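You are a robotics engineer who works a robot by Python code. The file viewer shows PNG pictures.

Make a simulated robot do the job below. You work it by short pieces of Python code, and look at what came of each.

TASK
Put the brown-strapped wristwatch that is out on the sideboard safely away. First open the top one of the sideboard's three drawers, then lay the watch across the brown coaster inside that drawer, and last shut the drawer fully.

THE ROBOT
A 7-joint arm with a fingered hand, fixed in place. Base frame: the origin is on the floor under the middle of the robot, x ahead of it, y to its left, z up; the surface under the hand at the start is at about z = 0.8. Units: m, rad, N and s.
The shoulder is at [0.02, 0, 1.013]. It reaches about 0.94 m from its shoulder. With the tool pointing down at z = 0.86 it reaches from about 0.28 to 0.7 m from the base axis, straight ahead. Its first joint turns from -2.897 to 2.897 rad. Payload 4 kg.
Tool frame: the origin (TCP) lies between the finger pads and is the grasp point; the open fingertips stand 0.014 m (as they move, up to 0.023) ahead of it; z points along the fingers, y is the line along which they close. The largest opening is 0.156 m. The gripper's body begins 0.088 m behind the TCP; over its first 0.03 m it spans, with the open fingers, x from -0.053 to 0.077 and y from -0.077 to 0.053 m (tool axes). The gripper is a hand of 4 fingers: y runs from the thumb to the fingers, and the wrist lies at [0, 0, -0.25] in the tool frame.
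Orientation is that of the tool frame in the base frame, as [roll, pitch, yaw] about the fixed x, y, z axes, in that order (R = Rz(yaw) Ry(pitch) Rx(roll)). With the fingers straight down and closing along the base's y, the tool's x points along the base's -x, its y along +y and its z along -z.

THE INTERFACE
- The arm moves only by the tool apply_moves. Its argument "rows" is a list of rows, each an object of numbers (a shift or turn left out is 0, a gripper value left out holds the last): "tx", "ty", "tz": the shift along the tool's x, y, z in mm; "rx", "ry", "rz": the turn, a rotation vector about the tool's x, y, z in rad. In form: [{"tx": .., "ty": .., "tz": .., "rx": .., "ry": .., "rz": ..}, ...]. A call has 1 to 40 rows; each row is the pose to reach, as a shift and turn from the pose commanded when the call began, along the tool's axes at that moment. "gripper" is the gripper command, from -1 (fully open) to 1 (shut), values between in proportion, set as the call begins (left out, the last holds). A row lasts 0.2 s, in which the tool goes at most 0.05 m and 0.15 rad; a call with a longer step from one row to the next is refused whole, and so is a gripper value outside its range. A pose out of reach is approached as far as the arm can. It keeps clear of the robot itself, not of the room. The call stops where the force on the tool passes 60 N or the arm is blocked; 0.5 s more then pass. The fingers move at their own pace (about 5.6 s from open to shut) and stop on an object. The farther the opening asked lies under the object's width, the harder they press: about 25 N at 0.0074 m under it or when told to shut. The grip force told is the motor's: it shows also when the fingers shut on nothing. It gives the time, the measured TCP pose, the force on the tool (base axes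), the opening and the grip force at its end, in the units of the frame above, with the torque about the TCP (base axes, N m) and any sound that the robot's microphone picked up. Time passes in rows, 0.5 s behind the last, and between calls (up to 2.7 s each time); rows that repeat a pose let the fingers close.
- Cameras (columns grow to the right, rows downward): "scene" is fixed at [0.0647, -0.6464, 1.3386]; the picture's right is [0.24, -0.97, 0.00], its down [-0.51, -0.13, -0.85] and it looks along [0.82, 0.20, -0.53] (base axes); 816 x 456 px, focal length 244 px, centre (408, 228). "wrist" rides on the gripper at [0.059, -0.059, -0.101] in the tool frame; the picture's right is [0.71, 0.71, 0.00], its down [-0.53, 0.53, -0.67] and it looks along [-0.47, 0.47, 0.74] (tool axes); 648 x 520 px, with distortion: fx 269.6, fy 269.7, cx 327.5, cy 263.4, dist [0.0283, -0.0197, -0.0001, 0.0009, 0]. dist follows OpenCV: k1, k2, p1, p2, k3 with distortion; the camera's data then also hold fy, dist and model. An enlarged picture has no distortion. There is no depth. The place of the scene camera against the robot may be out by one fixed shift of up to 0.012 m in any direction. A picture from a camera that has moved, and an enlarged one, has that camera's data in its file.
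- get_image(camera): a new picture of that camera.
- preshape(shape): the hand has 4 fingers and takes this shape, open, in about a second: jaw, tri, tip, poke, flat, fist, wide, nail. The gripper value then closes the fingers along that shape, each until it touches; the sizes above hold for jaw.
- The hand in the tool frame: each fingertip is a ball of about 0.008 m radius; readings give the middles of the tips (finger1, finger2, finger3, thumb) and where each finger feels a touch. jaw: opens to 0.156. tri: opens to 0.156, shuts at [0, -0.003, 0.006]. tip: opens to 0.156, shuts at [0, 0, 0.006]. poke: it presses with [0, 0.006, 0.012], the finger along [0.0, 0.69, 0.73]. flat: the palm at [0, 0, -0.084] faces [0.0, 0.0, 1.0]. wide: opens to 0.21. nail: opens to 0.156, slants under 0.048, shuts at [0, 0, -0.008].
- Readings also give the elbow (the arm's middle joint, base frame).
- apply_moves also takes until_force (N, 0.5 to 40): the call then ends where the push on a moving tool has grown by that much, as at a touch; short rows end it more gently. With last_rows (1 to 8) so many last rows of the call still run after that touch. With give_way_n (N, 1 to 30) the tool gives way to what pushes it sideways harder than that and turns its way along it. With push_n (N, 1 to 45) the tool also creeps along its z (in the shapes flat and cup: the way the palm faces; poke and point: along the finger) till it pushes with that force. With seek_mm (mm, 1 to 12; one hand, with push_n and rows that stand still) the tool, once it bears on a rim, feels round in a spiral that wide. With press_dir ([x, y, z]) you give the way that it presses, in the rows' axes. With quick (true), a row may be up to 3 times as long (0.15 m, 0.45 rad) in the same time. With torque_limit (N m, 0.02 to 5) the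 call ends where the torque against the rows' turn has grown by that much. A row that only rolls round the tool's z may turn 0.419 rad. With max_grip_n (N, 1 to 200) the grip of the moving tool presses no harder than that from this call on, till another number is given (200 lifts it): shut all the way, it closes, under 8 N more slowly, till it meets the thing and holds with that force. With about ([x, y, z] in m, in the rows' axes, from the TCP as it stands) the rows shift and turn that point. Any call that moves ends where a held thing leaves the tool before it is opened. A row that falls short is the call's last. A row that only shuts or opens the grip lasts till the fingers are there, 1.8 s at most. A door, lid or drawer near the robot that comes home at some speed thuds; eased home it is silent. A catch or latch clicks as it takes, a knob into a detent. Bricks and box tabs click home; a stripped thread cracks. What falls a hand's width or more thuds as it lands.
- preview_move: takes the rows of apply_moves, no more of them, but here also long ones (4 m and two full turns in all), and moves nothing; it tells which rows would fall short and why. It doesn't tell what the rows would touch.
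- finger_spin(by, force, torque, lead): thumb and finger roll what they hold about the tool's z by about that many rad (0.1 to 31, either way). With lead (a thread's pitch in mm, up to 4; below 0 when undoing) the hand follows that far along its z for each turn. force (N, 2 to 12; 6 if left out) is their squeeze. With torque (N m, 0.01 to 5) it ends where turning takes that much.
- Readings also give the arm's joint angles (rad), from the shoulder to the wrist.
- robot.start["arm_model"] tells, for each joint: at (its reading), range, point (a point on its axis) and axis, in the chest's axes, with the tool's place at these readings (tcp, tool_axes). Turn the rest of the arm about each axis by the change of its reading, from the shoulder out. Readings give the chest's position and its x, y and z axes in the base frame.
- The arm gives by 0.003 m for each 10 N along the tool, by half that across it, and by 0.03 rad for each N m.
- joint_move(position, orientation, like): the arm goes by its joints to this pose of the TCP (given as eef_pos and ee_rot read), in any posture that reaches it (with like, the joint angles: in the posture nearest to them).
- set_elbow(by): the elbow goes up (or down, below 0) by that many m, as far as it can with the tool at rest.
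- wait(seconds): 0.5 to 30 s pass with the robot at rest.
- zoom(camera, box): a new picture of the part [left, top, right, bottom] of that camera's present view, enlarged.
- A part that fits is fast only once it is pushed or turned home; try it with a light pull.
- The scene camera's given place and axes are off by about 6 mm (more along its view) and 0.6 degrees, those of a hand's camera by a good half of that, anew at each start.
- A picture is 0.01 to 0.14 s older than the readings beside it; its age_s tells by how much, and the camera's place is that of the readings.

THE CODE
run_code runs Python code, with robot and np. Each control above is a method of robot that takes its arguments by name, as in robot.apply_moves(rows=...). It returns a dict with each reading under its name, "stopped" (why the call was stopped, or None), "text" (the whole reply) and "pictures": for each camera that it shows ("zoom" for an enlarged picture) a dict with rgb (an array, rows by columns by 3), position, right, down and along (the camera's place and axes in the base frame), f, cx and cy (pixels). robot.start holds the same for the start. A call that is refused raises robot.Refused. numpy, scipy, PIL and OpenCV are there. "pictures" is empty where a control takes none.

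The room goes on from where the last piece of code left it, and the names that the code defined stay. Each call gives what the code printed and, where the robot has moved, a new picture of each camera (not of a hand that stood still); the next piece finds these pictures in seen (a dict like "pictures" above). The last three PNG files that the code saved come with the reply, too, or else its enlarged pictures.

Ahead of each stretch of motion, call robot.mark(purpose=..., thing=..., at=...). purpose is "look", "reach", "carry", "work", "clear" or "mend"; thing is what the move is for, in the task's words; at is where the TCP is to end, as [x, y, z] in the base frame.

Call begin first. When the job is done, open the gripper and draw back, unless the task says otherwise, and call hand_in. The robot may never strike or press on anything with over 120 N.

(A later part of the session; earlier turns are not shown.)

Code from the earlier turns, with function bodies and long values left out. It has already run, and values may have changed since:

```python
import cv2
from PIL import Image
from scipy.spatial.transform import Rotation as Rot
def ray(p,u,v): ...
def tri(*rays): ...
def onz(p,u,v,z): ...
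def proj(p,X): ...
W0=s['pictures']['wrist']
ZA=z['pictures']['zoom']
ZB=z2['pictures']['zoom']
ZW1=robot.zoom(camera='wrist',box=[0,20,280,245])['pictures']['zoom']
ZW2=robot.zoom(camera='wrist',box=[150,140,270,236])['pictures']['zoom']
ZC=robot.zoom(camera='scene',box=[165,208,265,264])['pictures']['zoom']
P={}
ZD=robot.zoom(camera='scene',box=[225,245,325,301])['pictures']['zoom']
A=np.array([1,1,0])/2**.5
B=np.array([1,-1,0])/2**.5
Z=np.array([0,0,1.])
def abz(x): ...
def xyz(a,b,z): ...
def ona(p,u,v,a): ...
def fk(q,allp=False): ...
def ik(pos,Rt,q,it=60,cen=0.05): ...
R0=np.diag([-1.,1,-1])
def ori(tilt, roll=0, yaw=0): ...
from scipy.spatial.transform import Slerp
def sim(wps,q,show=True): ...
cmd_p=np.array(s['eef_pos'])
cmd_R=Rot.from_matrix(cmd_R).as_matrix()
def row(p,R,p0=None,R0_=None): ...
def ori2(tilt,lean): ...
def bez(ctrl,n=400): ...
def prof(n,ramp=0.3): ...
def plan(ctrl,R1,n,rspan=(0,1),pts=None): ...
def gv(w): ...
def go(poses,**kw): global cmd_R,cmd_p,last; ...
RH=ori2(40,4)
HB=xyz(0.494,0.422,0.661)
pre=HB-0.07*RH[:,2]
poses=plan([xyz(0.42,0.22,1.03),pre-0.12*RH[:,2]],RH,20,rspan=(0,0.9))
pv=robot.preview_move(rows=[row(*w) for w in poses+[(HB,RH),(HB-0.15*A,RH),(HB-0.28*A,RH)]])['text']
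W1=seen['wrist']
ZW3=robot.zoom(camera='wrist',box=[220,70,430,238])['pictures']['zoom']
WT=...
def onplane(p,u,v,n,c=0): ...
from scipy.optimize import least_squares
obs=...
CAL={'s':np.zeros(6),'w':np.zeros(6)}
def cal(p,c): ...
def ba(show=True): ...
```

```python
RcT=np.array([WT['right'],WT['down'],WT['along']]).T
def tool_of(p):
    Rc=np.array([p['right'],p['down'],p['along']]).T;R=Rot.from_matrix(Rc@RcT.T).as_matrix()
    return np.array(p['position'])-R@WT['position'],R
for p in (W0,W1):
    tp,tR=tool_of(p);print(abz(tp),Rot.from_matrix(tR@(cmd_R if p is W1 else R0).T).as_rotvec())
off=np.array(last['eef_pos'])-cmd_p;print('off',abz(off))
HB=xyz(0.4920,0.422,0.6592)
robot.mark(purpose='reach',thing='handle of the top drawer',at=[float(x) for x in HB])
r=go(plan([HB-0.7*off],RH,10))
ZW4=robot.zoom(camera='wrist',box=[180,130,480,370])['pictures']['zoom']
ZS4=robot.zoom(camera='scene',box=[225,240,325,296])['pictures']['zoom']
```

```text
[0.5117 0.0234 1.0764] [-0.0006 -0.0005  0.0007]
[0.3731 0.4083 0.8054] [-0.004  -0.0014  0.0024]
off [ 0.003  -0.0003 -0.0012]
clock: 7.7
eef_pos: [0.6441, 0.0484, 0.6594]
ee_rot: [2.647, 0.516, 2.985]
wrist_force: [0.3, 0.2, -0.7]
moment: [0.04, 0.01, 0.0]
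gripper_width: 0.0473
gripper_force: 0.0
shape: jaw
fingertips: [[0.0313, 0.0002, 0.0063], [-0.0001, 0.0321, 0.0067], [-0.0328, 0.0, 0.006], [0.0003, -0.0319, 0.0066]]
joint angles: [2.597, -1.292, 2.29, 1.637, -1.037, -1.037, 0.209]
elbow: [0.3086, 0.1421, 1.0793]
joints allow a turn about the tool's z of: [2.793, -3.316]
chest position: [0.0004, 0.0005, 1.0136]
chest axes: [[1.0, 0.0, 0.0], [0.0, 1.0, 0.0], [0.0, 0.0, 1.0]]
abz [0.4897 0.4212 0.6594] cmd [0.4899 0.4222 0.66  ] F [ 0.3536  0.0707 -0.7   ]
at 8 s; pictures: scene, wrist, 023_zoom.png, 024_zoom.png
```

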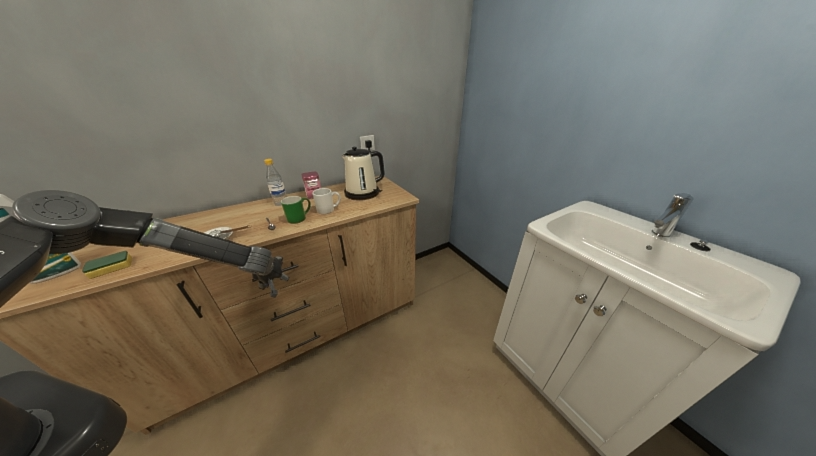

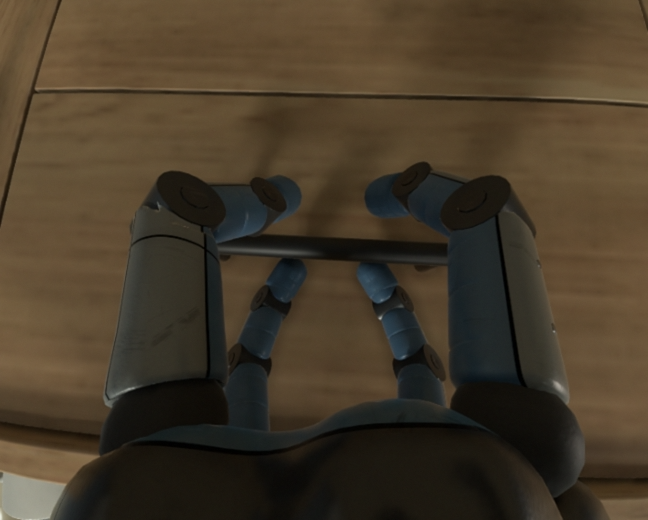

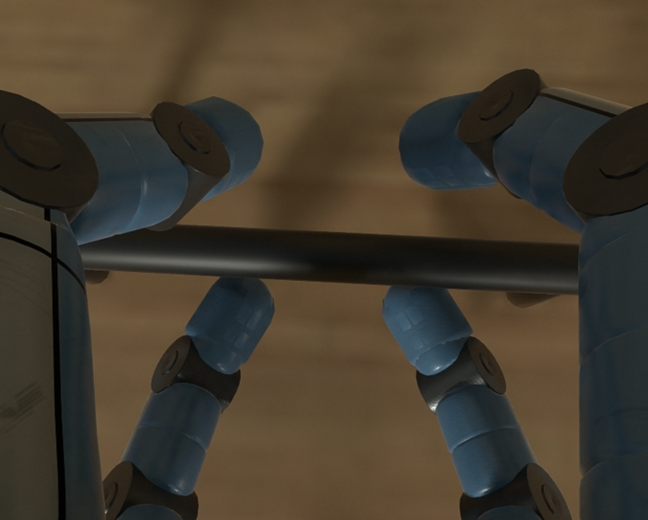

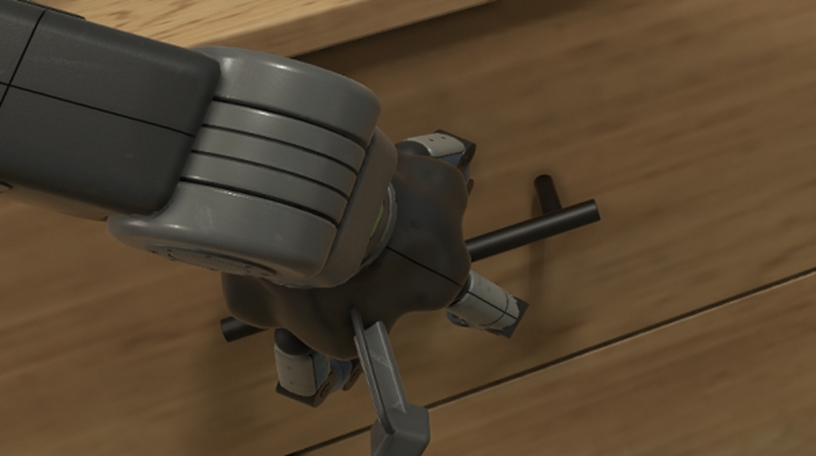

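```python
Wc=cal(ZW4,'w');tp,tR=tool_of(ZW4)
print('tool',abz(tp))
for a in (0.490,0.4923,0.495):
    X=ona(Wc,325,257,a);print(abz(X),tR.T@(X-tp))
print('dist from thickness',0.012*ZW4['f']/51,np.linalg.norm(X-Wc['position']))
X=ona(Wc,325,257,0.4923)
tgt=xyz(0.4923,0.422,X[2])+0.005*RH[:,2]
print(abz(tgt))
poses=plan([tgt],RH,5);poses+= [poses[-1]]*3
r=go(poses,gripper=1)
```

```text
tool [0.4896 0.4224 0.659 ]
[0.49   0.4214 0.6588] [0.0006 0.0008 0.0004]
[0.4923 0.4215 0.6583] [-0.0004  0.0019  0.0022]
[0.495  0.4216 0.6578] [-0.0016  0.0031  0.0043]
dist from thickness 0.13795294117647058 0.1395393246218857
[0.4955 0.4223 0.6545]
clock: 9.9
eef_pos: [0.6499, 0.0525, 0.6517]
ee_rot: [2.647, 0.516, 2.985]
wrist_force: [4.4, 1.6, -0.5]
mean force: [1.83, 0.5, -0.06]
moment: [0.07, 0.01, -0.01]
gripper_width: 0.0026
gripper_force: 2.7
shape: jaw
fingertips: [[0.0063, 0.0014, 0.0049], [-0.0006, 0.0072, 0.0055], [-0.0083, 0.0002, 0.0053], [0.0002, -0.0067, 0.0051]]
joint angles: [2.601, -1.312, 2.297, 1.602, -1.031, -1.023, 0.223]
elbow: [0.3098, 0.1404, 1.0721]
joints allow a turn about the tool's z of: [2.793, -3.316]
chest position: [0.0006, 0.0005, 1.0136]
chest axes: [[1.0, 0.0, -0.0002], [0.0, 1.0, 0.0], [0.0002, 0.0, 1.0]]
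abz [0.4967 0.4224 0.6517] cmd [0.4955 0.4223 0.6545] F [ 4.2426  1.9799 -0.5   ]
at 10 s; pictures: scene, wrist
```

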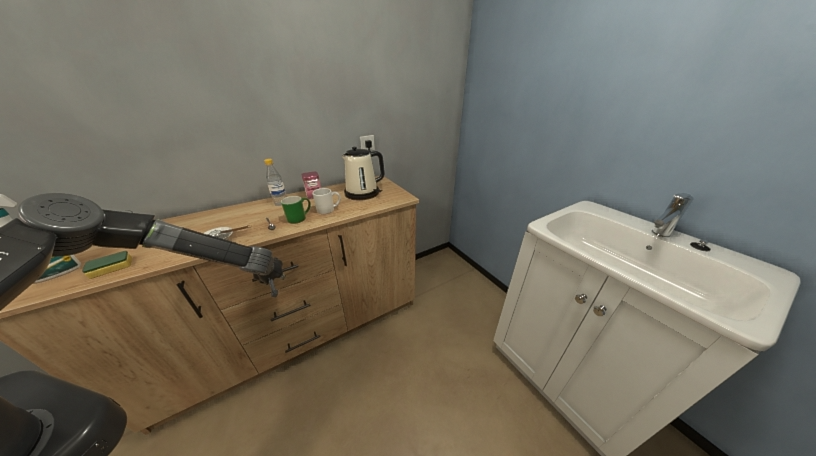

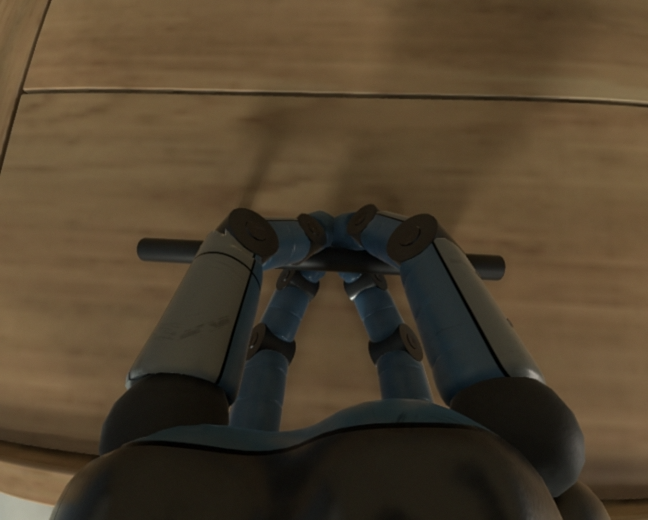

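```python
G0=cmd_p.copy()
robot.mark(purpose='work',thing='top drawer (pull it open)',at=[float(x) for x in G0-0.27*A])
r=go(plan([G0-0.20*A],RH,16))
ZS5=robot.zoom(camera='scene',box=[170,215,400,344])['pictures']['zoom']
```

```text
clock: 13.5
eef_pos: [0.5122, -0.0854, 0.6519]
ee_rot: [2.642, 0.517, 2.988]
wrist_force: [8.7, 6.1, 0.1]
moment: [0.0, 0.04, 0.04]
gripper_width: 0.0028
gripper_force: 24.9
shape: jaw
fingertips: [[0.0053, 0.001, 0.0043], [-0.0007, 0.0069, 0.0054], [-0.0083, 0.0002, 0.0053], [0.0002, -0.0067, 0.0051]]
joint angles: [2.766, -1.309, 2.22, 1.97, -1.014, -1.368, -0.175]
elbow: [0.3326, 0.0914, 1.0753]
joints allow a turn about the tool's z of: [3.142, -2.793]
chest position: [0.0006, 0.0006, 1.0136]
chest axes: [[1.0, 0.0, -0.0002], [0.0, 1.0, -0.0001], [0.0002, 0.0001, 1.0]]
abz [0.3018 0.4226 0.6519] cmd [0.2955 0.4223 0.6545] F [10.4652  1.8385  0.1   ]
at 14 s; pictures: scene, wrist, 029_zoom.png
```

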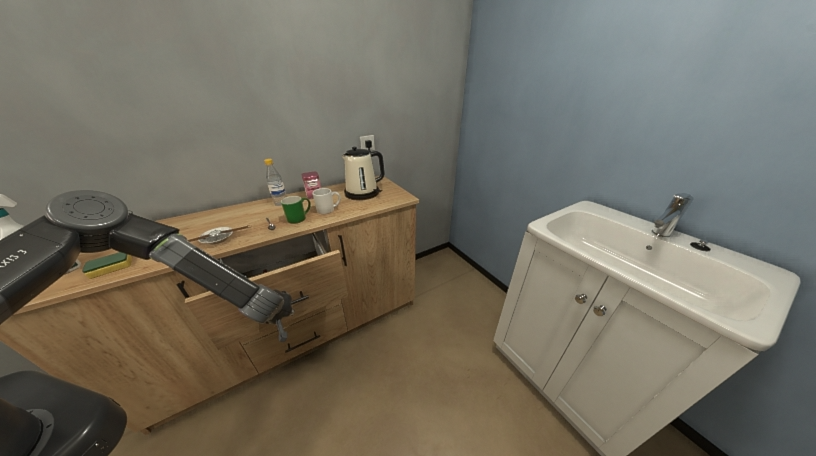

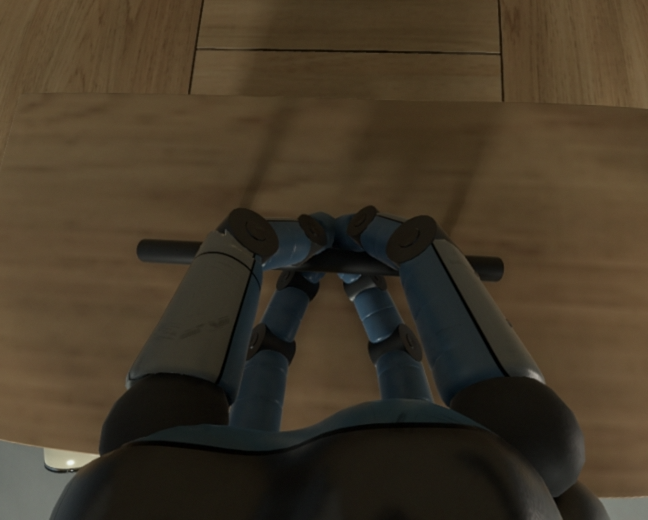

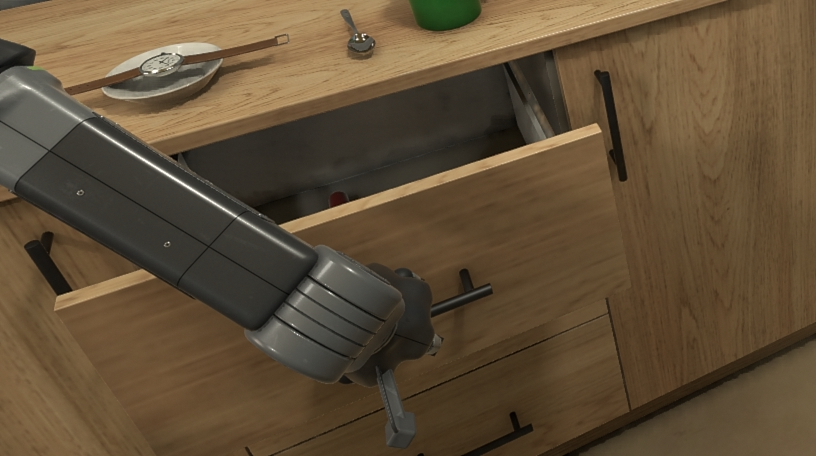

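```python
poses=[(G0-d*A,RH) for d in np.linspace(0.20,0.29,19)[1:]]
print(robot.preview_move(rows=[row(*w) for w in poses])['text'])
r=go(poses,until_force=10)
ZS5=robot.zoom(camera='scene',box=[170,215,400,344])['pictures']['zoom']
```

```text
every row is in reach
fingertips at the last pose, as now bent (base frame): [[0.442, -0.149, 0.648], [0.447, -0.145, 0.654], [0.453, -0.152, 0.654], [0.447, -0.157, 0.647]]
clock: 17.6
eef_pos: [0.4487, -0.1493, 0.652]
ee_rot: [2.642, 0.517, 2.988]
wrist_force: [10.3, 6.1, -0.1]
moment: [-0.03, 0.03, 0.04]
gripper_width: 0.0028
gripper_force: 25.1
shape: jaw
fingertips: [[0.0053, 0.001, 0.0043], [-0.0007, 0.0069, 0.0054], [-0.0084, 0.0003, 0.0061], [0.0002, -0.0067, 0.0051]]
joint angles: [2.855, -1.449, 2.108, 2.033, -0.998, -1.604, -0.276]
elbow: [0.3421, 0.0635, 1.0323]
joints allow a turn about the tool's z of: [3.142, -2.618]
chest position: [0.0006, 0.0006, 1.0136]
chest axes: [[1.0, 0.0, -0.0002], [0.0, 1.0, -0.0001], [0.0002, 0.0001, 1.0]]
abz [0.2117 0.4228 0.652 ] cmd [0.2055 0.4223 0.6545] F [11.5966  2.9698 -0.1   ]
at 18 s; pictures: scene, wrist, 033_zoom.png
```

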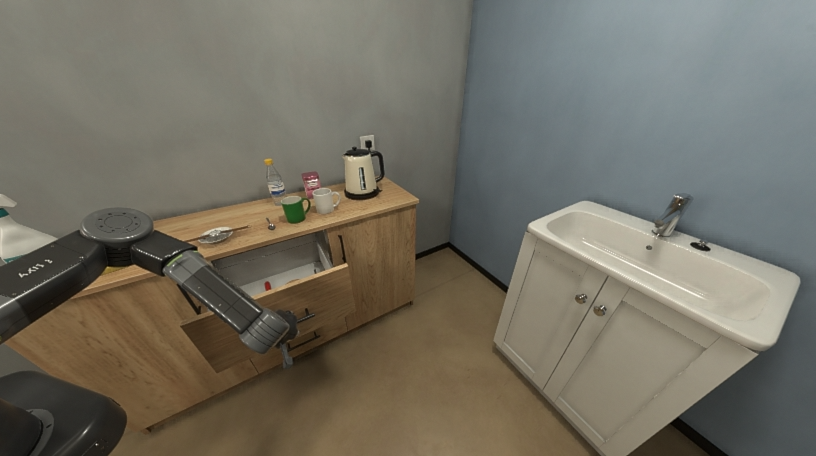

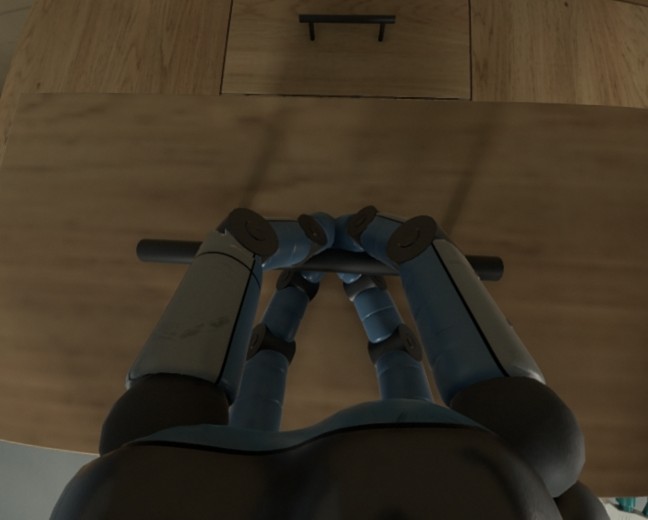

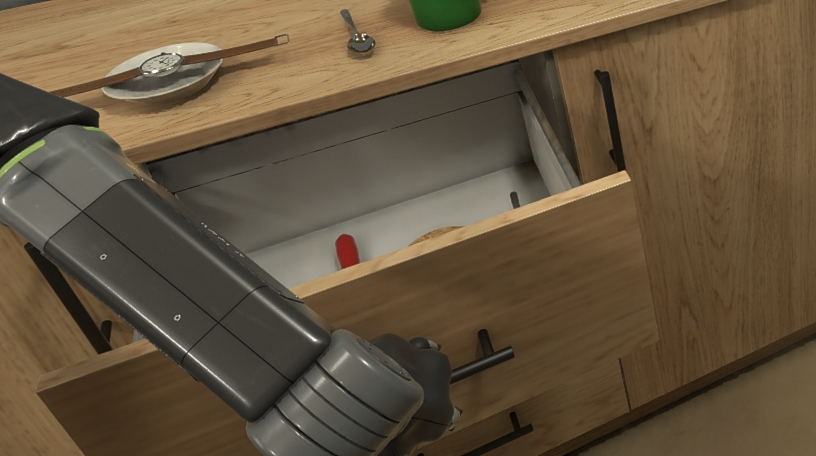

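```python
c=cal(ZS5,'s')
for zz in (0.56,0.58,0.60):
    print(zz,'coaster far',abz(onz(c,437,227,zz)),'back corner',abz(onz(c,532,160,zz)),'red',abz(onz(c,345,236,zz)),'dark',abz(onz(c,513,193,zz)))
print('front top',abz(onz(c,629,179,0.773)),abz(onz(c,625,171,0.773)),abz(onz(c,39,391,0.773)),abz(onz(c,40,375,0.773)))
ZS6=robot.zoom(camera='scene',box=[250,240,350,296])['pictures']['zoom']
```

```text
0.56 coaster far [0.5421 0.4763 0.56  ] back corner [0.613  0.6124 0.56  ] red [0.5848 0.3756 0.56  ] dark [0.5573 0.5735 0.56  ]
0.58 coaster far [0.5175 0.4769 0.58  ] back corner [0.5865 0.6095 0.58  ] red [0.559  0.3789 0.58  ] dark [0.5322 0.5716 0.58  ]
0.6 coaster far [0.4928 0.4775 0.6   ] back corner [0.56   0.6066 0.6   ] red [0.5332 0.3821 0.6   ] dark [0.5072 0.5697 0.6   ]
front top [0.2524 0.6547 0.773 ] [0.2659 0.6553 0.773 ] [0.2504 0.1992 0.773 ] [0.2677 0.1977 0.773 ]
at 18 s; pictures: 035_zoom.png
```

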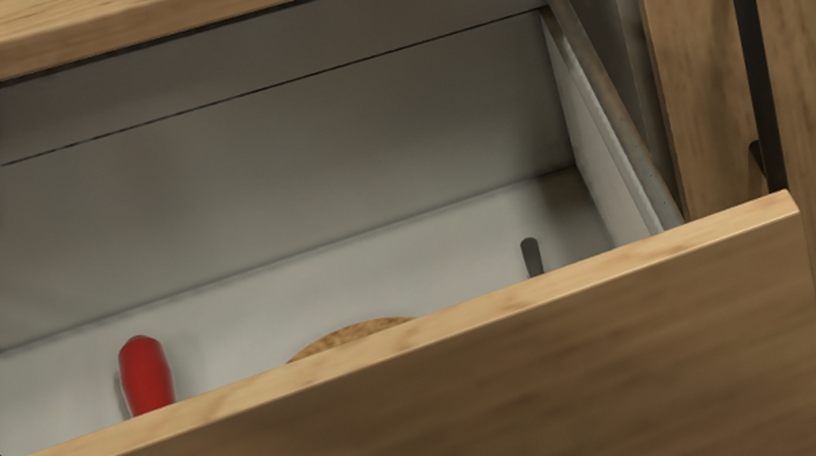

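```python
bar_t=np.array([0,0,-0.008])
bar0=cmd_p+cmd_R@bar_t
def pull_poses(tilt1,lean1,d,n):
    out=[]
    for i in range(1,n+1):
        u=i/n;R=ori2(40+(tilt1-40)*u,4+(lean1-4)*u);out.append((bar0-d*u*A-R@bar_t,R))
    return out
for t1,l1 in ((30,4),(28,8),(30,9),(26,6)):
    ps=pull_poses(t1,l1,0.06,14)
    print(t1,l1,robot.preview_move(rows=[row(*w) for w in ps])['text'])
    sim(ps[-1:],np.array(last['joint angles']))
```

```text
30 4 every row is in reach
fingertips at the last pose, as now bent (base frame): [[0.398, -0.193, 0.647], [0.403, -0.188, 0.652], [0.411, -0.195, 0.651], [0.403, -0.201, 0.647]]
[0.1444 0.4223 0.6537] [ 2.86 -1.47  2.02  2.08 -1.11 -1.56 -0.3 ] 0.0069 elbow [0.28 0.2  1.03] wr [0.02 0.41 0.87]
28 8 every row is in reach
fingertips at the last pose, as now bent (base frame): [[0.399, -0.194, 0.647], [0.404, -0.189, 0.651], [0.411, -0.196, 0.651], [0.403, -0.202, 0.647]]
[0.1441 0.4229 0.6536] [ 2.86 -1.38  2.07  2.13 -1.1  -1.42 -0.35] 0.0 elbow [0.28 0.2  1.06] wr [0.03 0.39 0.87]
30 9 every row is in reach
fingertips at the last pose, as now bent (base frame): [[0.399, -0.194, 0.647], [0.404, -0.189, 0.651], [0.411, -0.196, 0.652], [0.404, -0.202, 0.647]]
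[0.1443 0.423  0.6538] [ 2.86 -1.41  2.07  2.14 -1.05 -1.48 -0.36] 0.0 elbow [0.28 0.2  1.05] wr [0.02 0.38 0.87]
26 6 every row is in reach
fingertips at the last pose, as now bent (base frame): [[0.398, -0.194, 0.647], [0.403, -0.189, 0.651], [0.41, -0.196, 0.651], [0.403, -0.202, 0.647]]
[0.1439 0.4226 0.6535] [ 2.86 -1.36  2.07  2.11 -1.17 -1.39 -0.32] 0.0 elbow [0.28 0.2  1.06] wr [0.03 0.4  0.88]
at 18 s; pictures: scene, wrist
```

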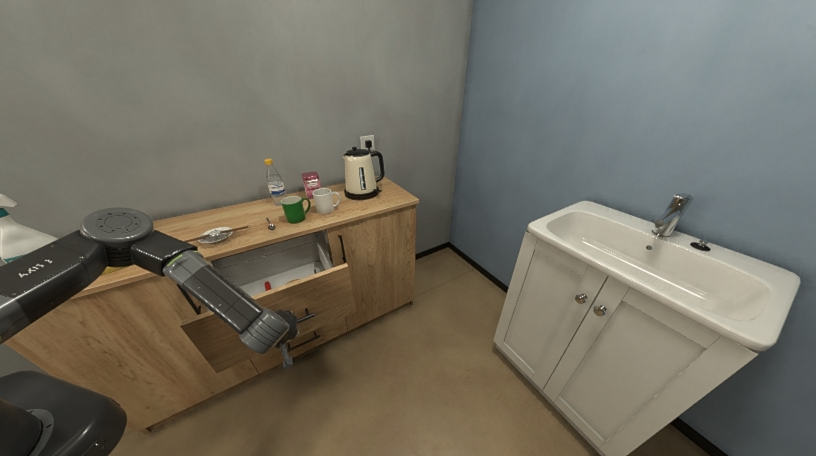

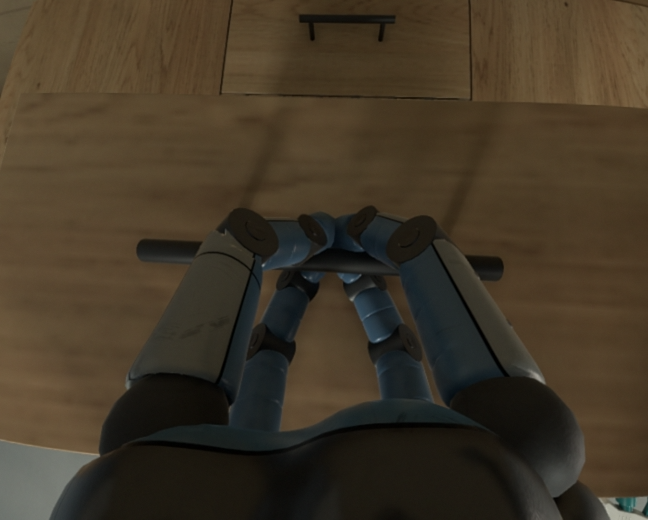

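```python
ps=pull_poses(31,6,0.055,14)
robot.mark(purpose='work',thing='top drawer (pull it open)',at=[float(x) for x in ps[-1][0]])
r=go(ps,until_force=8)
ZS7=robot.zoom(camera='scene',box=[210,225,370,315])['pictures']['zoom']
```

```text
clock: 19.8
eef_pos: [0.4334, -0.1657, 0.6504]
ee_rot: [2.71, 0.49, 3.016]
wrist_force: [2.2, 1.7, 0.4]
moment: [0.05, 0.01, 0.04]
gripper_width: 0.0028
gripper_force: 25.3
shape: jaw
fingertips: [[0.0049, 0.0034, 0.0035], [-0.0007, 0.0069, 0.0054], [-0.0075, -0.0005, 0.0047], [0.0003, -0.0059, 0.0041]]
joint angles: [2.847, -1.463, 2.077, 2.058, -1.016, -1.583, -0.286]
elbow: [0.342, 0.0658, 1.0312]
joints allow a turn about the tool's z of: [3.316, -2.618]
chest position: [0.0004, 0.0005, 1.0136]
chest axes: [[1.0, -0.0001, -0.0001], [0.0001, 1.0, 0.0], [0.0001, 0.0, 1.0]]
stopped in row 9: the force on the tool changed by as much as was asked; the commanded pose now lies on the row's line, as far along as the tool got
abz [0.1893 0.4236 0.6504] cmd [0.1893 0.4236 0.6504] F [2.7577 0.3536 0.4   ]
at 20 s; pictures: scene, wrist, 042_zoom.png
```

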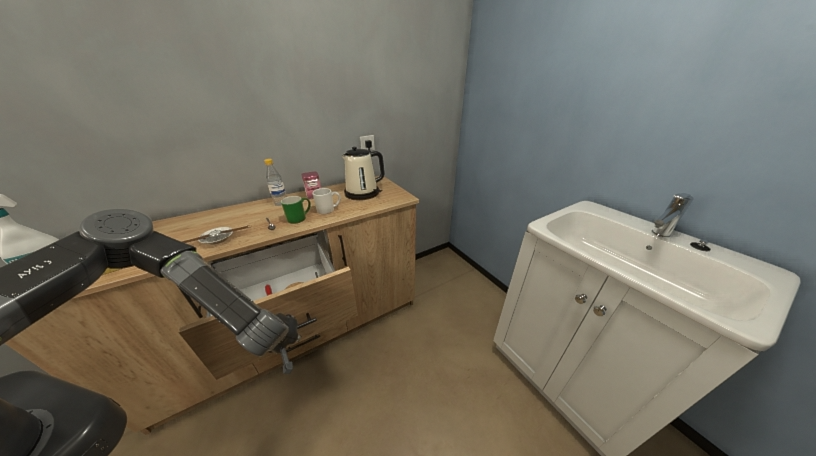

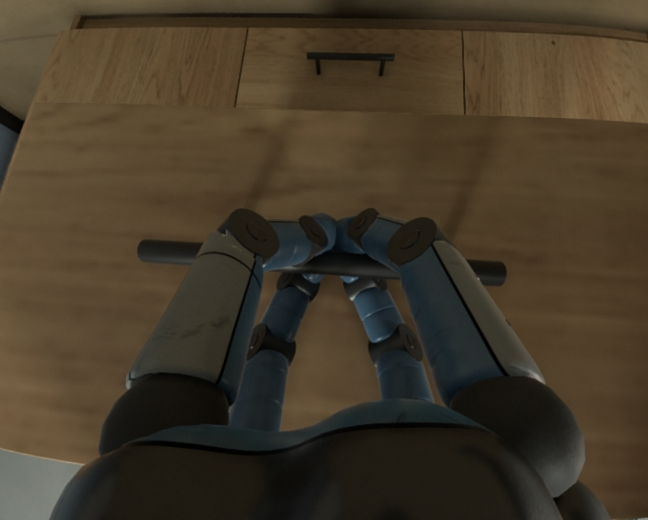

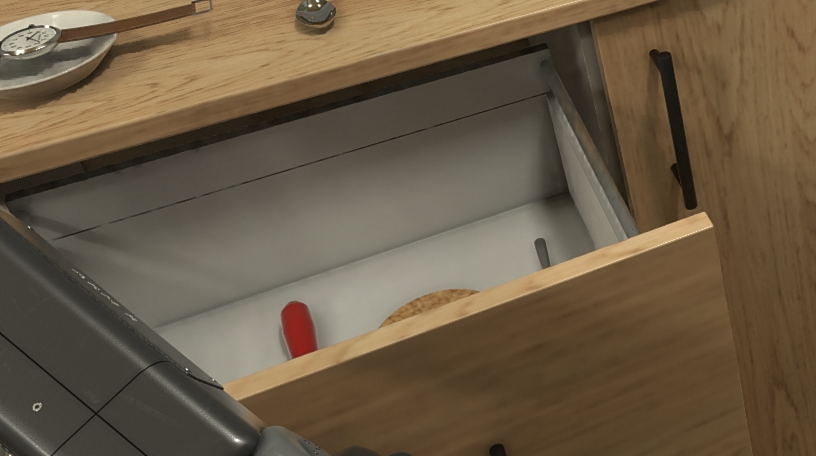

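```python
tp,tR=tool_of(seen['wrist']);print(abz(tp),np.degrees(np.arcsin(tR[:,2]@A)),np.degrees(np.arcsin(tR[:,2]@B)))
OPEN_TCP=tp.copy();OPEN_R=tR.copy()
cmd_p=(cmd_p+tp)/2;cmd_R=tR.copy()
robot.mark(purpose='clear',thing='handle of the top drawer',at=[float(x) for x in cmd_p-0.04*cmd_R[:,2]])
zt=cmd_R[:,2].copy()
r=go([(cmd_p-d*zt,cmd_R) for d in (0,0,0.0005,0.001,0.002,0.003)],gripper=gv(0.037))
if r['gripper_width']>0.032:
    robot.mark(purpose='reach',thing='brown-strapped wristwatch',at=[float(x) for x in xyz(0.613,0.29,0.832)])
    poses=plan([cmd_p-0.13*zt,xyz(0.10,0.41,0.92),xyz(0.25,0.39,0.93),xyz(0.39,0.36,0.925)],ori(0),20,rspan=(0.12,0.95))
    for p,R in poses:print(abz(p),round(np.degrees(np.arcsin(R[:,2]@A))))
    pv=robot.preview_move(rows=[row(*w) for w in poses])['text'];print(pv)
```

```text
[0.1884 0.4222 0.6499] 36.228161607107445 4.70459254109765
clock: 22.4
eef_pos: [0.4306, -0.1663, 0.6551]
ee_rot: [2.708, 0.49, 3.013]
wrist_force: [1.1, -0.4, 0.6]
moment: [0.02, 0.01, 0.02]
gripper_width: 0.0367
gripper_force: 0.1
shape: jaw
fingertips: [[0.026, 0.0003, 0.0066], [-0.0001, 0.0265, 0.0063], [-0.0259, -0.0002, 0.006], [0.0004, -0.0261, 0.0063]]
joint angles: [2.857, -1.442, 2.082, 2.065, -1.033, -1.574, -0.297]
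elbow: [0.3423, 0.0595, 1.0367]
joints allow a turn about the tool's z of: [3.316, -2.618]
chest position: [0.0004, 0.0005, 1.0136]
chest axes: [[1.0, 0.0, 0.0], [0.0, 1.0, 0.0], [0.0, 0.0, 1.0]]
abz [0.1869 0.4221 0.6551] cmd [0.1871 0.4227 0.6525] F [0.495  1.0607 0.6   ]
[0.1848 0.4224 0.6557] 36
[0.1782 0.4215 0.6653] 36
[0.1688 0.4201 0.6812] 36
[0.1581 0.4184 0.7027] 36
[0.1483 0.4165 0.729 ] 34
[0.1413 0.4144 0.7582] 31
[0.1388 0.4121 0.7884] 28
[0.142  0.4093 0.8184] 25
[0.152  0.406  0.8469] 22
[0.169  0.402  0.8717] 20
[0.1917 0.3975 0.8912] 17
[0.2182 0.3927 0.9053] 14
[0.2466 0.3876 0.9149] 11
[0.2759 0.3823 0.9208] 9
[0.3054 0.3768 0.9242] 6
[0.3329 0.3716 0.9256] 3
[0.3566 0.3669 0.9258] 1
[0.3747 0.3632 0.9255] 0
[0.3861 0.3608 0.9251] 0
[0.39  0.36  0.925] 0
every row is in reach
fingertips at the last pose, as now bent (base frame): [[0.503, 0.02, 0.92], [0.529, 0.046, 0.922], [0.555, 0.02, 0.922], [0.529, -0.006, 0.922]]
at 22 s; pictures: scene, wrist
```

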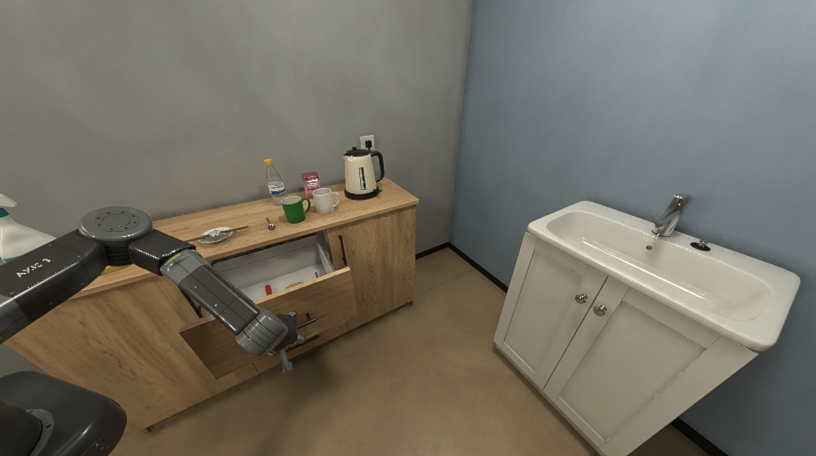

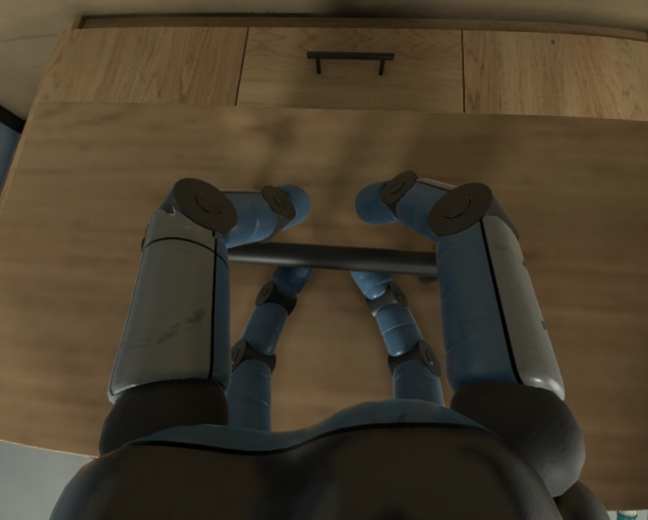

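```python
r=go(poses,gripper=gv(0.07))
W2=robot.get_image(camera='wrist')['pictures']['wrist']
ZW5=robot.zoom(camera='wrist',box=[120,0,460,272])['pictures']['zoom']
```

```text
clock: 26.8
eef_pos: [0.5299, 0.0193, 0.9275]
ee_rot: [-3.14, 0.006, 3.136]
wrist_force: [0.2, 0.0, -0.5]
moment: [-0.01, -0.03, -0.01]
gripper_width: 0.0692
gripper_force: 0.1
shape: jaw
fingertips: [[0.0433, -0.0005, 0.0069], [-0.0003, 0.0426, 0.0059], [-0.0431, -0.0004, 0.0063], [-0.0001, -0.0431, 0.006]]
joint angles: [2.194, -1.183, 1.485, 1.602, -1.958, -1.634, 0.892]
elbow: [0.2232, 0.2236, 1.1387]
joints allow a turn about the tool's z of: [2.094, -4.363]
chest position: [0.0004, 0.0005, 1.0136]
chest axes: [[1.0, 0.0, 0.0], [0.0, 1.0, 0.0], [0.0, 0.0, 1.0]]
abz [0.3883 0.361  0.9275] cmd [0.39  0.36  0.925] F [ 0.1414  0.1414 -0.5   ]
at 27 s; pictures: scene, wrist, 049_zoom.png
```

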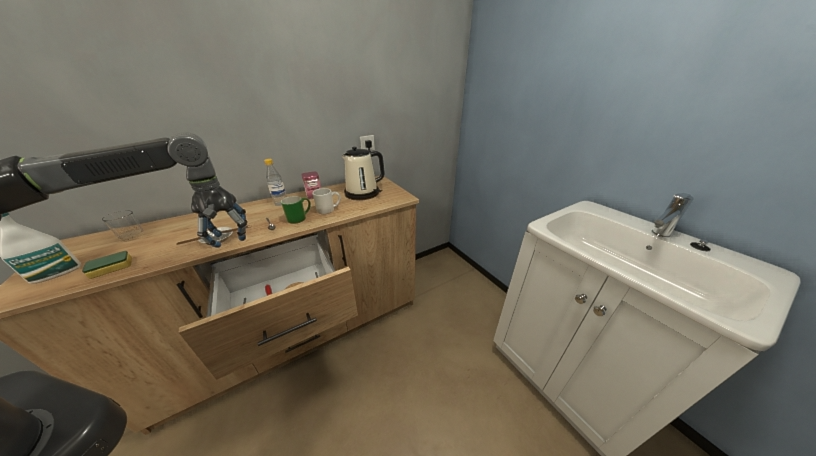

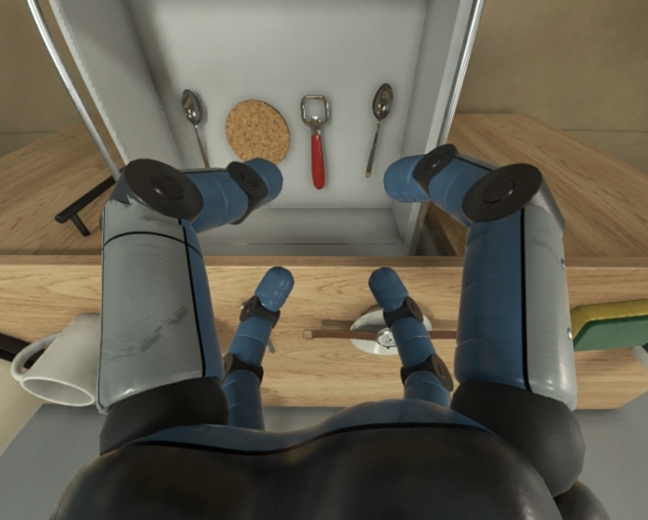

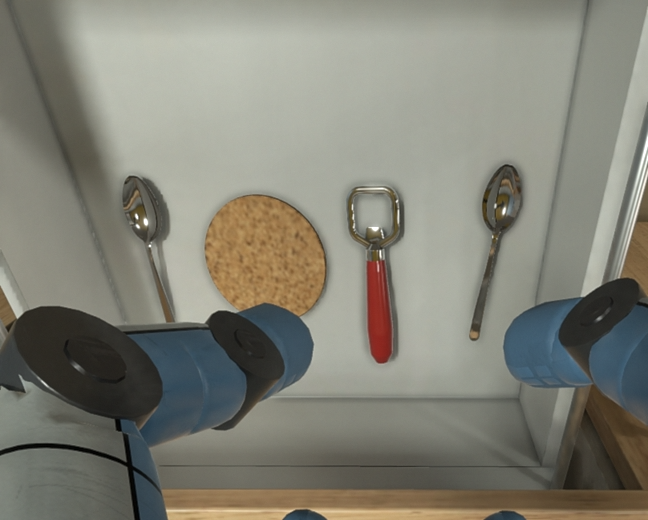

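```python
ZW6=robot.zoom(camera='wrist',box=[295,270,465,406])['pictures']['zoom']
ZW7=robot.zoom(camera='wrist',box=[205,85,340,193])['pictures']['zoom']
ZS8=robot.zoom(camera='scene',box=[205,232,345,310])['pictures']['zoom']
```

```text
at 27 s; pictures: 051_zoom.png, 052_zoom.png, 053_zoom.png
```

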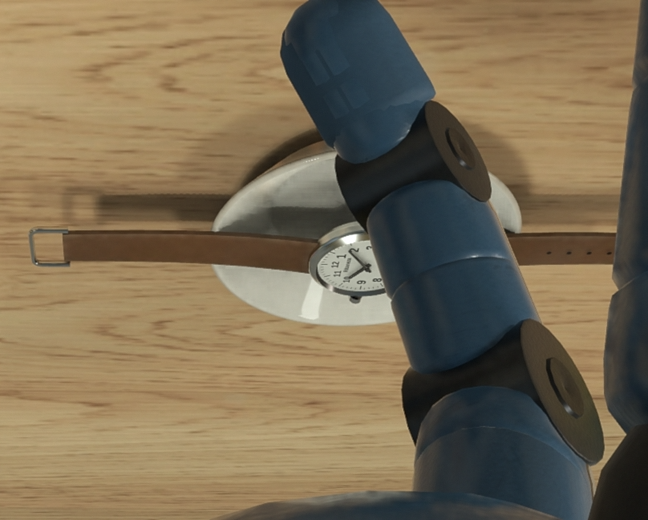

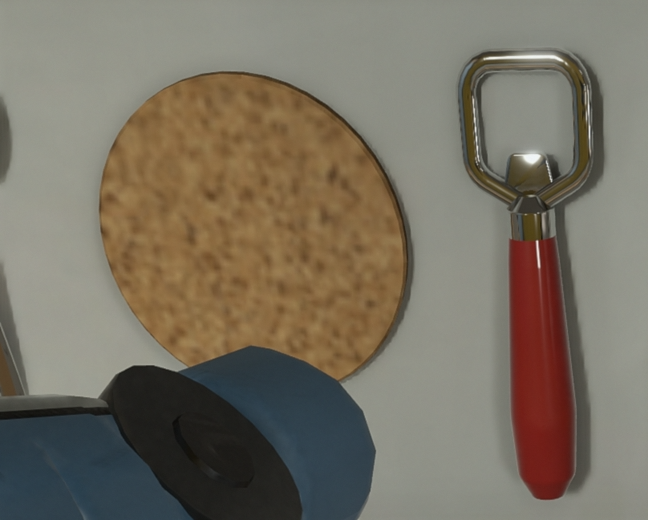

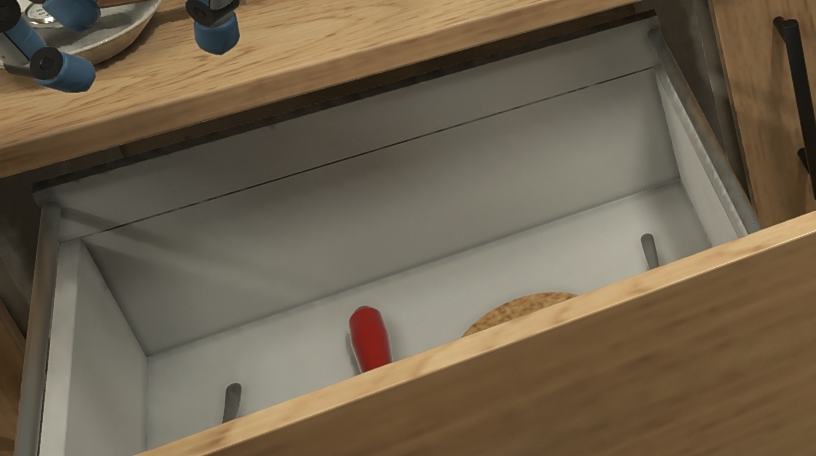

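```python
obs.update({
'cornerL':[('s',ZS8,147,357),('w',ZW5,520,398)],
'spoonL':[('s',ZS8,235,384),('w',ZW5,474,340)],
'red':[('s',ZS8,364,313),('w',ZW7,547,494)],
'lineL':[('s',ZS8,80,238),('w',ZW5,542,466)],
'dial':[('s',ZC,411,200),('w',ZW6,366,267)],
'crown':[('s',ZC,415,180),('w',ZW6,355,299)],
'buckle':[('s',ZC,704,153),('w',ZW1,194,398),('w',ZW6,31,230)],
'buckle2':[('s',ZC,701,136),('w',ZW6,34,264)],
'hole1':[('s',ZC,240,253),('w',ZW2,244,303),('w',ZW6,548,253)],
})
ba()
def circ(pts):
    pts=np.array(pts)[:,:2];M=np.c_[2*pts,np.ones(len(pts))];sol=np.linalg.lstsq(M,(pts**2).sum(1),rcond=None)[0]
    c=sol[:2];r=np.sqrt(sol[2]+c@c);return c,r,np.std(np.linalg.norm(pts-c,axis=1))
cw=[(100,215),(112,148),(150,98),(225,73),(300,95),(360,148),(398,215),(406,265),(390,327),(345,376),(180,362),(128,303)]
cs=[(465,334),(490,311),(520,297),(550,292),(575,294)]
for zz in (0.56,0.565,0.57,0.575,0.58):
    c,rr,e=circ([abz(onz(cal(ZW7,'w'),u,v,zz)) for u,v in cw])
    print(zz,c,rr,e,[round(np.linalg.norm(abz(onz(cal(ZS8,'s'),u,v,zz))[:2]-c)-rr,4) for u,v in cs])
```

```text
{'s': array([-0.0042,  0.0065,  0.0049, -0.0028, -0.0014,  0.0024]), 'w': array([-0.0005,  0.0023, -0.0035, -0.0004,  0.0006, -0.0024])} 4.346763841199858 38
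h1L [0.4923 0.3432 0.6599] [0.0028 0.003  0.002 ]
h1R [0.4912 0.5108 0.661 ] [0.0031 0.0029 0.002 ]
postR [0.5286 0.4907 0.6607] [0.0031 0.003  0.002 ]
postL [0.5277 0.3633 0.6619] [0.012  0.0157 0.0124]
h2L [0.492  0.3432 0.4243] [0.0035 0.0034 0.0037]
h2R [0.4913 0.5097 0.4253] [0.0037 0.0034 0.0037]
h3L [0.4928 0.3437 0.187 ] [0.0042 0.004  0.0059]
h3R [0.4922 0.5096 0.1873] [0.0045 0.0038 0.0059]
doorh_top [0.4914 0.1512 0.7415] [0.0027 0.0028 0.0021]
doorh_bot [0.4914 0.151  0.5752] [0.003  0.0031 0.0025]
doorR_top [0.4933 0.7043 0.7406] [0.0039 0.0027 0.0023]
doorR_bot [0.4913 0.7016 0.5745] [0.0045 0.0028 0.0035]
dBL [0.5277 0.2007 0.5449] [0.0033 0.0059 0.0053]
dBR [0.5308 0.6548 0.5417] [0.0051 0.0029 0.0042]
strap_tip [0.6177 0.1614 0.8254] [0.003  0.003  0.0025]
buckle [0.6078 0.3948 0.8255] [0.0028 0.0029 0.002 ]
cornerL [0.5699 0.2421 0.5776] [0.0038 0.0054 0.0053]
spoonL [0.5088 0.2941 0.5783] [0.0034 0.0042 0.0044]
red [0.5249 0.3784 0.5876] [0.0037 0.0039 0.0045]
lineL [0.5689 0.2419 0.6896] [0.0037 0.0057 0.0049]
dial [0.6132 0.2803 0.8355] [0.009  0.0145 0.0094]
crown [0.6386 0.2798 0.8327] [0.0118 0.0186 0.0116]
buckle2 [0.6273 0.3948 0.8261] [0.0063 0.0065 0.005 ]
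hole1 [0.6172 0.2142 0.8274] [0.0029 0.003  0.0021]
0.56 [0.4475 0.4787] 0.051716207408667225 0.00041980431784845553 [np.float64(0.0153), np.float64(0.0183), np.float64(0.0175), np.float64(0.0135), np.float64(0.0088)]
0.565 [0.446  0.4774] 0.05116726390361385 0.00041534829013058813 [np.float64(0.0115), np.float64(0.0142), np.float64(0.0135), np.float64(0.0101), np.float64(0.0064)]
0.57 [0.4444 0.4762] 0.05061832039855952 0.00041089226241268354 [np.float64(0.0078), np.float64(0.01), np.float64(0.0096), np.float64(0.0069), np.float64(0.0043)]
0.575 [0.4429 0.4749] 0.05006937689349644 0.00040643623469480996 [np.float64(0.0041), np.float64(0.0058), np.float64(0.0057), np.float64(0.0038), np.float64(0.0024)]
0.58 [0.4414 0.4737] 0.049520433388446194 0.00040198020697691496 [np.float64(0.0004), np.float64(0.0017), np.float64(0.0018), np.float64(0.0008), np.float64(0.0008)]
at 27 s; pictures: none, as the robot has not moved
```

```python
qn=np.array(last['joint angles'])
for yaw in (80,-80):
    wps=[(xyz(0.6175,0.281,0.88),ori(0)),(xyz(0.6175,0.281,0.835),ori(0)),(xyz(0.6175,0.281,0.88),ori(0)),(xyz(0.40,0.42,0.85),ori(0,0,yaw/3)),(xyz(0.40,0.46,0.70),ori(0,0,yaw*0.8)),(xyz(0.437,0.473,0.63),ori(0,0,yaw)),(xyz(0.437,0.473,0.592),ori(0,0,yaw))]
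    sim(wps,qn);print(robot.preview_move(rows=[row(*w) for w in wps])['text'])
ZS9=robot.zoom(camera='scene',box=[90,122,320,251])['pictures']['zoom']
p,R,ps,ax=fk(qn,True)
c=cal(ZS9,'s');im=ZS9['rgb'].copy()
e1=np.cross(ax[5],Z);e1/=np.linalg.norm(e1);e2=np.cross(ax[5],e1)
for h in (-0.036,0.036):
    for t in np.linspace(0,2*np.pi,60):
        u=proj(c,ps[5]+h*ax[5]+0.043*(np.cos(t)*e1+np.sin(t)*e2));cv2.circle(im,tuple(int(round(x)) for x in u),1,(255,0,0),-1)
tp,tR=tool_of(W2)
for t in last['fingertips']:
    u=proj(c,tp+tR@np.array(t));cv2.circle(im,tuple(int(round(x)) for x in u),int(0.008*c['f']/0.72),(0,255,0),1)
Image.fromarray(im).save('ov.png')
print('edge',[abz(onz(cal(ZW5,'w'),300,v,zz)) for v,zz in ((508,0.805),(490,0.778))], abz(onz(cal(ZW1,'w'),500,243,0.805)),abz(onz(cal(ZA,'s'),400,267,0.805)))
```

```text
[0.6175 0.281  0.88  ] [ 2.38 -1.29  1.8   0.74 -1.93 -1.63  1.61] 0.0 elbow [0.33 0.06 1.1 ] wr [0.62 0.28 1.13]
[0.6175 0.281  0.835 ] [ 2.36 -1.34  1.82  0.81 -1.9  -1.56  1.58] 0.0 elbow [0.33 0.05 1.08] wr [0.62 0.28 1.09]
[0.6175 0.281  0.88  ] [ 2.38 -1.3   1.78  0.74 -1.91 -1.64  1.6 ] 0.0 elbow [0.33 0.06 1.09] wr [0.62 0.28 1.13]
[0.4  0.42 0.85] [ 2.41 -1.16  1.78  1.45 -2.01 -1.43  0.47] 0.0 elbow [0.31 0.07 1.14] wr [0.4  0.42 1.1 ]
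[0.4  0.46 0.7 ] [ 2.58 -1.38  1.98  1.31 -1.87 -1.24 -0.21] 0.0 elbow [0.32 0.12 1.06] wr [0.4  0.46 0.95]
[0.437 0.473 0.63 ] [ 2.74 -1.47  2.19  1.03 -2.02 -1.12 -0.31] 0.0003 elbow [0.31 0.16 1.03] wr [0.44 0.47 0.88]
[0.437 0.473 0.592] [ 2.83 -1.47  2.39  0.96 -2.21 -1.   -0.24] 0.0033 elbow [0.29 0.19 1.02] wr [0.44 0.47 0.84]
every row is in reach
fingertips at the last pose, as now bent (base frame): [[0.636, -0.068, 0.588], [0.601, -0.018, 0.589], [0.651, 0.016, 0.589], [0.686, -0.034, 0.589]]
[0.6175 0.281  0.88  ] [ 2.38 -1.29  1.8   0.74 -1.93 -1.63  1.61] 0.0 elbow [0.33 0.06 1.1 ] wr [0.62 0.28 1.13]
[0.6175 0.281  0.835 ] [ 2.36 -1.34  1.82  0.81 -1.9  -1.56  1.58] 0.0 elbow [0.33 0.05 1.08] wr [0.62 0.28 1.09]
[0.6175 0.281  0.88  ] [ 2.38 -1.3   1.78  0.74 -1.91 -1.64  1.6 ] 0.0 elbow [0.33 0.06 1.09] wr [0.62 0.28 1.13]
[0.4  0.42 0.85] [ 2.4  -1.17  1.77  1.45 -1.99 -1.44  1.39] 0.0 elbow [0.32 0.07 1.13] wr [0.4  0.42 1.1 ]
[0.4  0.46 0.7 ] [ 2.58 -1.4   1.96  1.31 -1.85 -1.25  2.02] 0.0 elbow [0.32 0.12 1.06] wr [0.4  0.46 0.95]
[0.437 0.473 0.63 ] [ 2.74 -1.47  2.19  1.03 -2.02 -1.12  2.48] 0.0004 elbow [0.31 0.16 1.03] wr [0.44 0.47 0.88]
[0.437 0.473 0.592] [ 2.83 -1.47  2.39  0.96 -2.2  -1.    2.55] 0.0036 elbow [0.29 0.19 1.02] wr [0.44 0.47 0.84]
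every row is in reach
fingertips at the last pose, as now bent (base frame): [[0.636, 0.016, 0.588], [0.686, -0.019, 0.589], [0.651, -0.068, 0.589], [0.601, -0.033, 0.589]]
edge [array([0.5113, 0.4208, 0.805 ]), array([0.5203, 0.426 , 0.778 ])] [0.5181 0.1712 0.805 ] [0.5069 0.3426 0.805 ]
at 27 s; pictures: scene, wrist, ov.png
```

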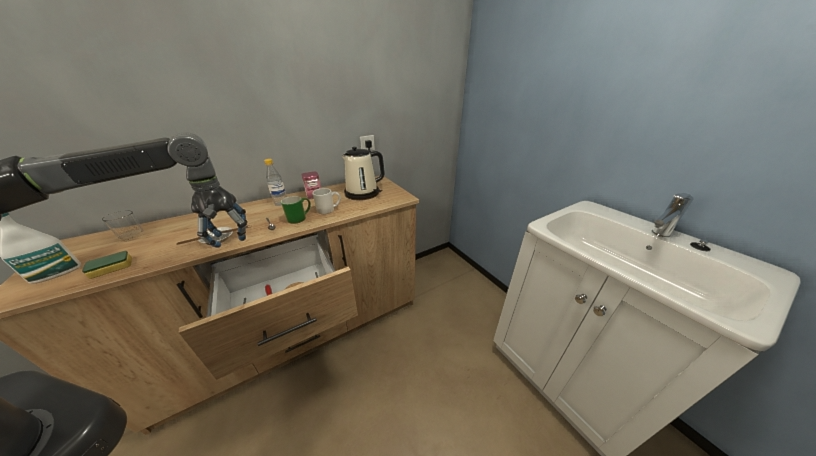

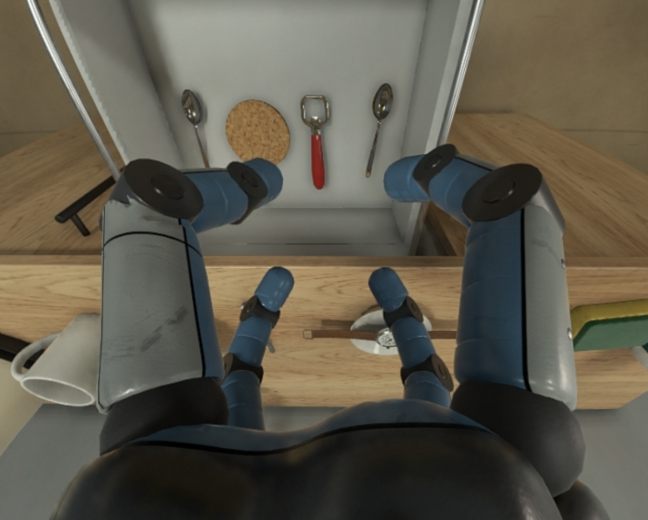

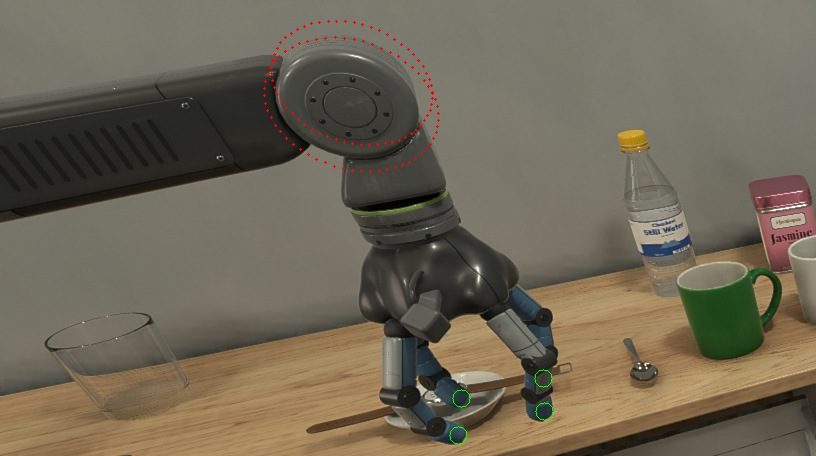

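```python
yaw=80
wps=[(xyz(0.40,0.42,0.85),ori(0,0,yaw/3)),(xyz(0.40,0.46,0.70),ori(0,0,yaw*0.8))]+[(xyz(0.44,0.475,zz),ori(0,0,yaw)) for zz in (0.63,0.60,0.59,0.58,0.57,0.56,0.55)]
print(robot.preview_move(rows=[row(*w) for w in wps])['text'])
robot.mark(purpose='reach',thing='brown-strapped wristwatch',at=[float(x) for x in xyz(0.6175,0.281,0.835)])
poses=plan([xyz(0.58,0.292,0.925),xyz(0.6175,0.281,0.868)],ori(0),11)
r=go(poses,gripper=gv(0.055))
ZW8=robot.zoom(camera='wrist',box=[225,115,430,280])['pictures']['zoom']
ZS10=robot.zoom(camera='scene',box=[160,196,270,258])['pictures']['zoom']
```

```text
would fall short: row 6, 7, 8, 9 (row 6: joint 1, 2 at its end (1 is at the shoulder); short by 0.006 m and 0.0 rad; another posture of the arm reaches the last pose)
fingertips at the last pose, as now bent (base frame): [[0.64, -0.068, 0.546], [0.605, -0.018, 0.547], [0.655, 0.017, 0.547], [0.69, -0.033, 0.547]]
clock: 29.7
eef_pos: [0.6352, 0.2351, 0.8719]
ee_rot: [3.141, 0.007, 3.136]
wrist_force: [0.2, -0.6, -0.6]
moment: [0.01, -0.03, 0.0]
gripper_width: 0.0543
gripper_force: 0.0
shape: jaw
fingertips: [[0.0343, -0.0001, 0.0053], [0.0002, 0.0351, 0.0058], [-0.035, 0.0, 0.0064], [-0.0002, -0.0337, 0.0059]]
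joint angles: [2.36, -1.361, 1.642, 0.778, -1.768, -1.663, 1.578]
elbow: [0.2692, 0.1964, 1.0778]
joints allow a turn about the tool's z of: [1.396, -4.538]
chest position: [0.0004, 0.0005, 1.0136]
chest axes: [[1.0, 0.0, 0.0], [0.0, 1.0, 0.0], [0.0, 0.0, 1.0]]
abz [0.6154 0.2829 0.8719] cmd [0.6175 0.281  0.868 ] F [-0.2828  0.5657 -0.6   ]
at 30 s; pictures: scene, wrist, 060_zoom.png, 061_zoom.png
```

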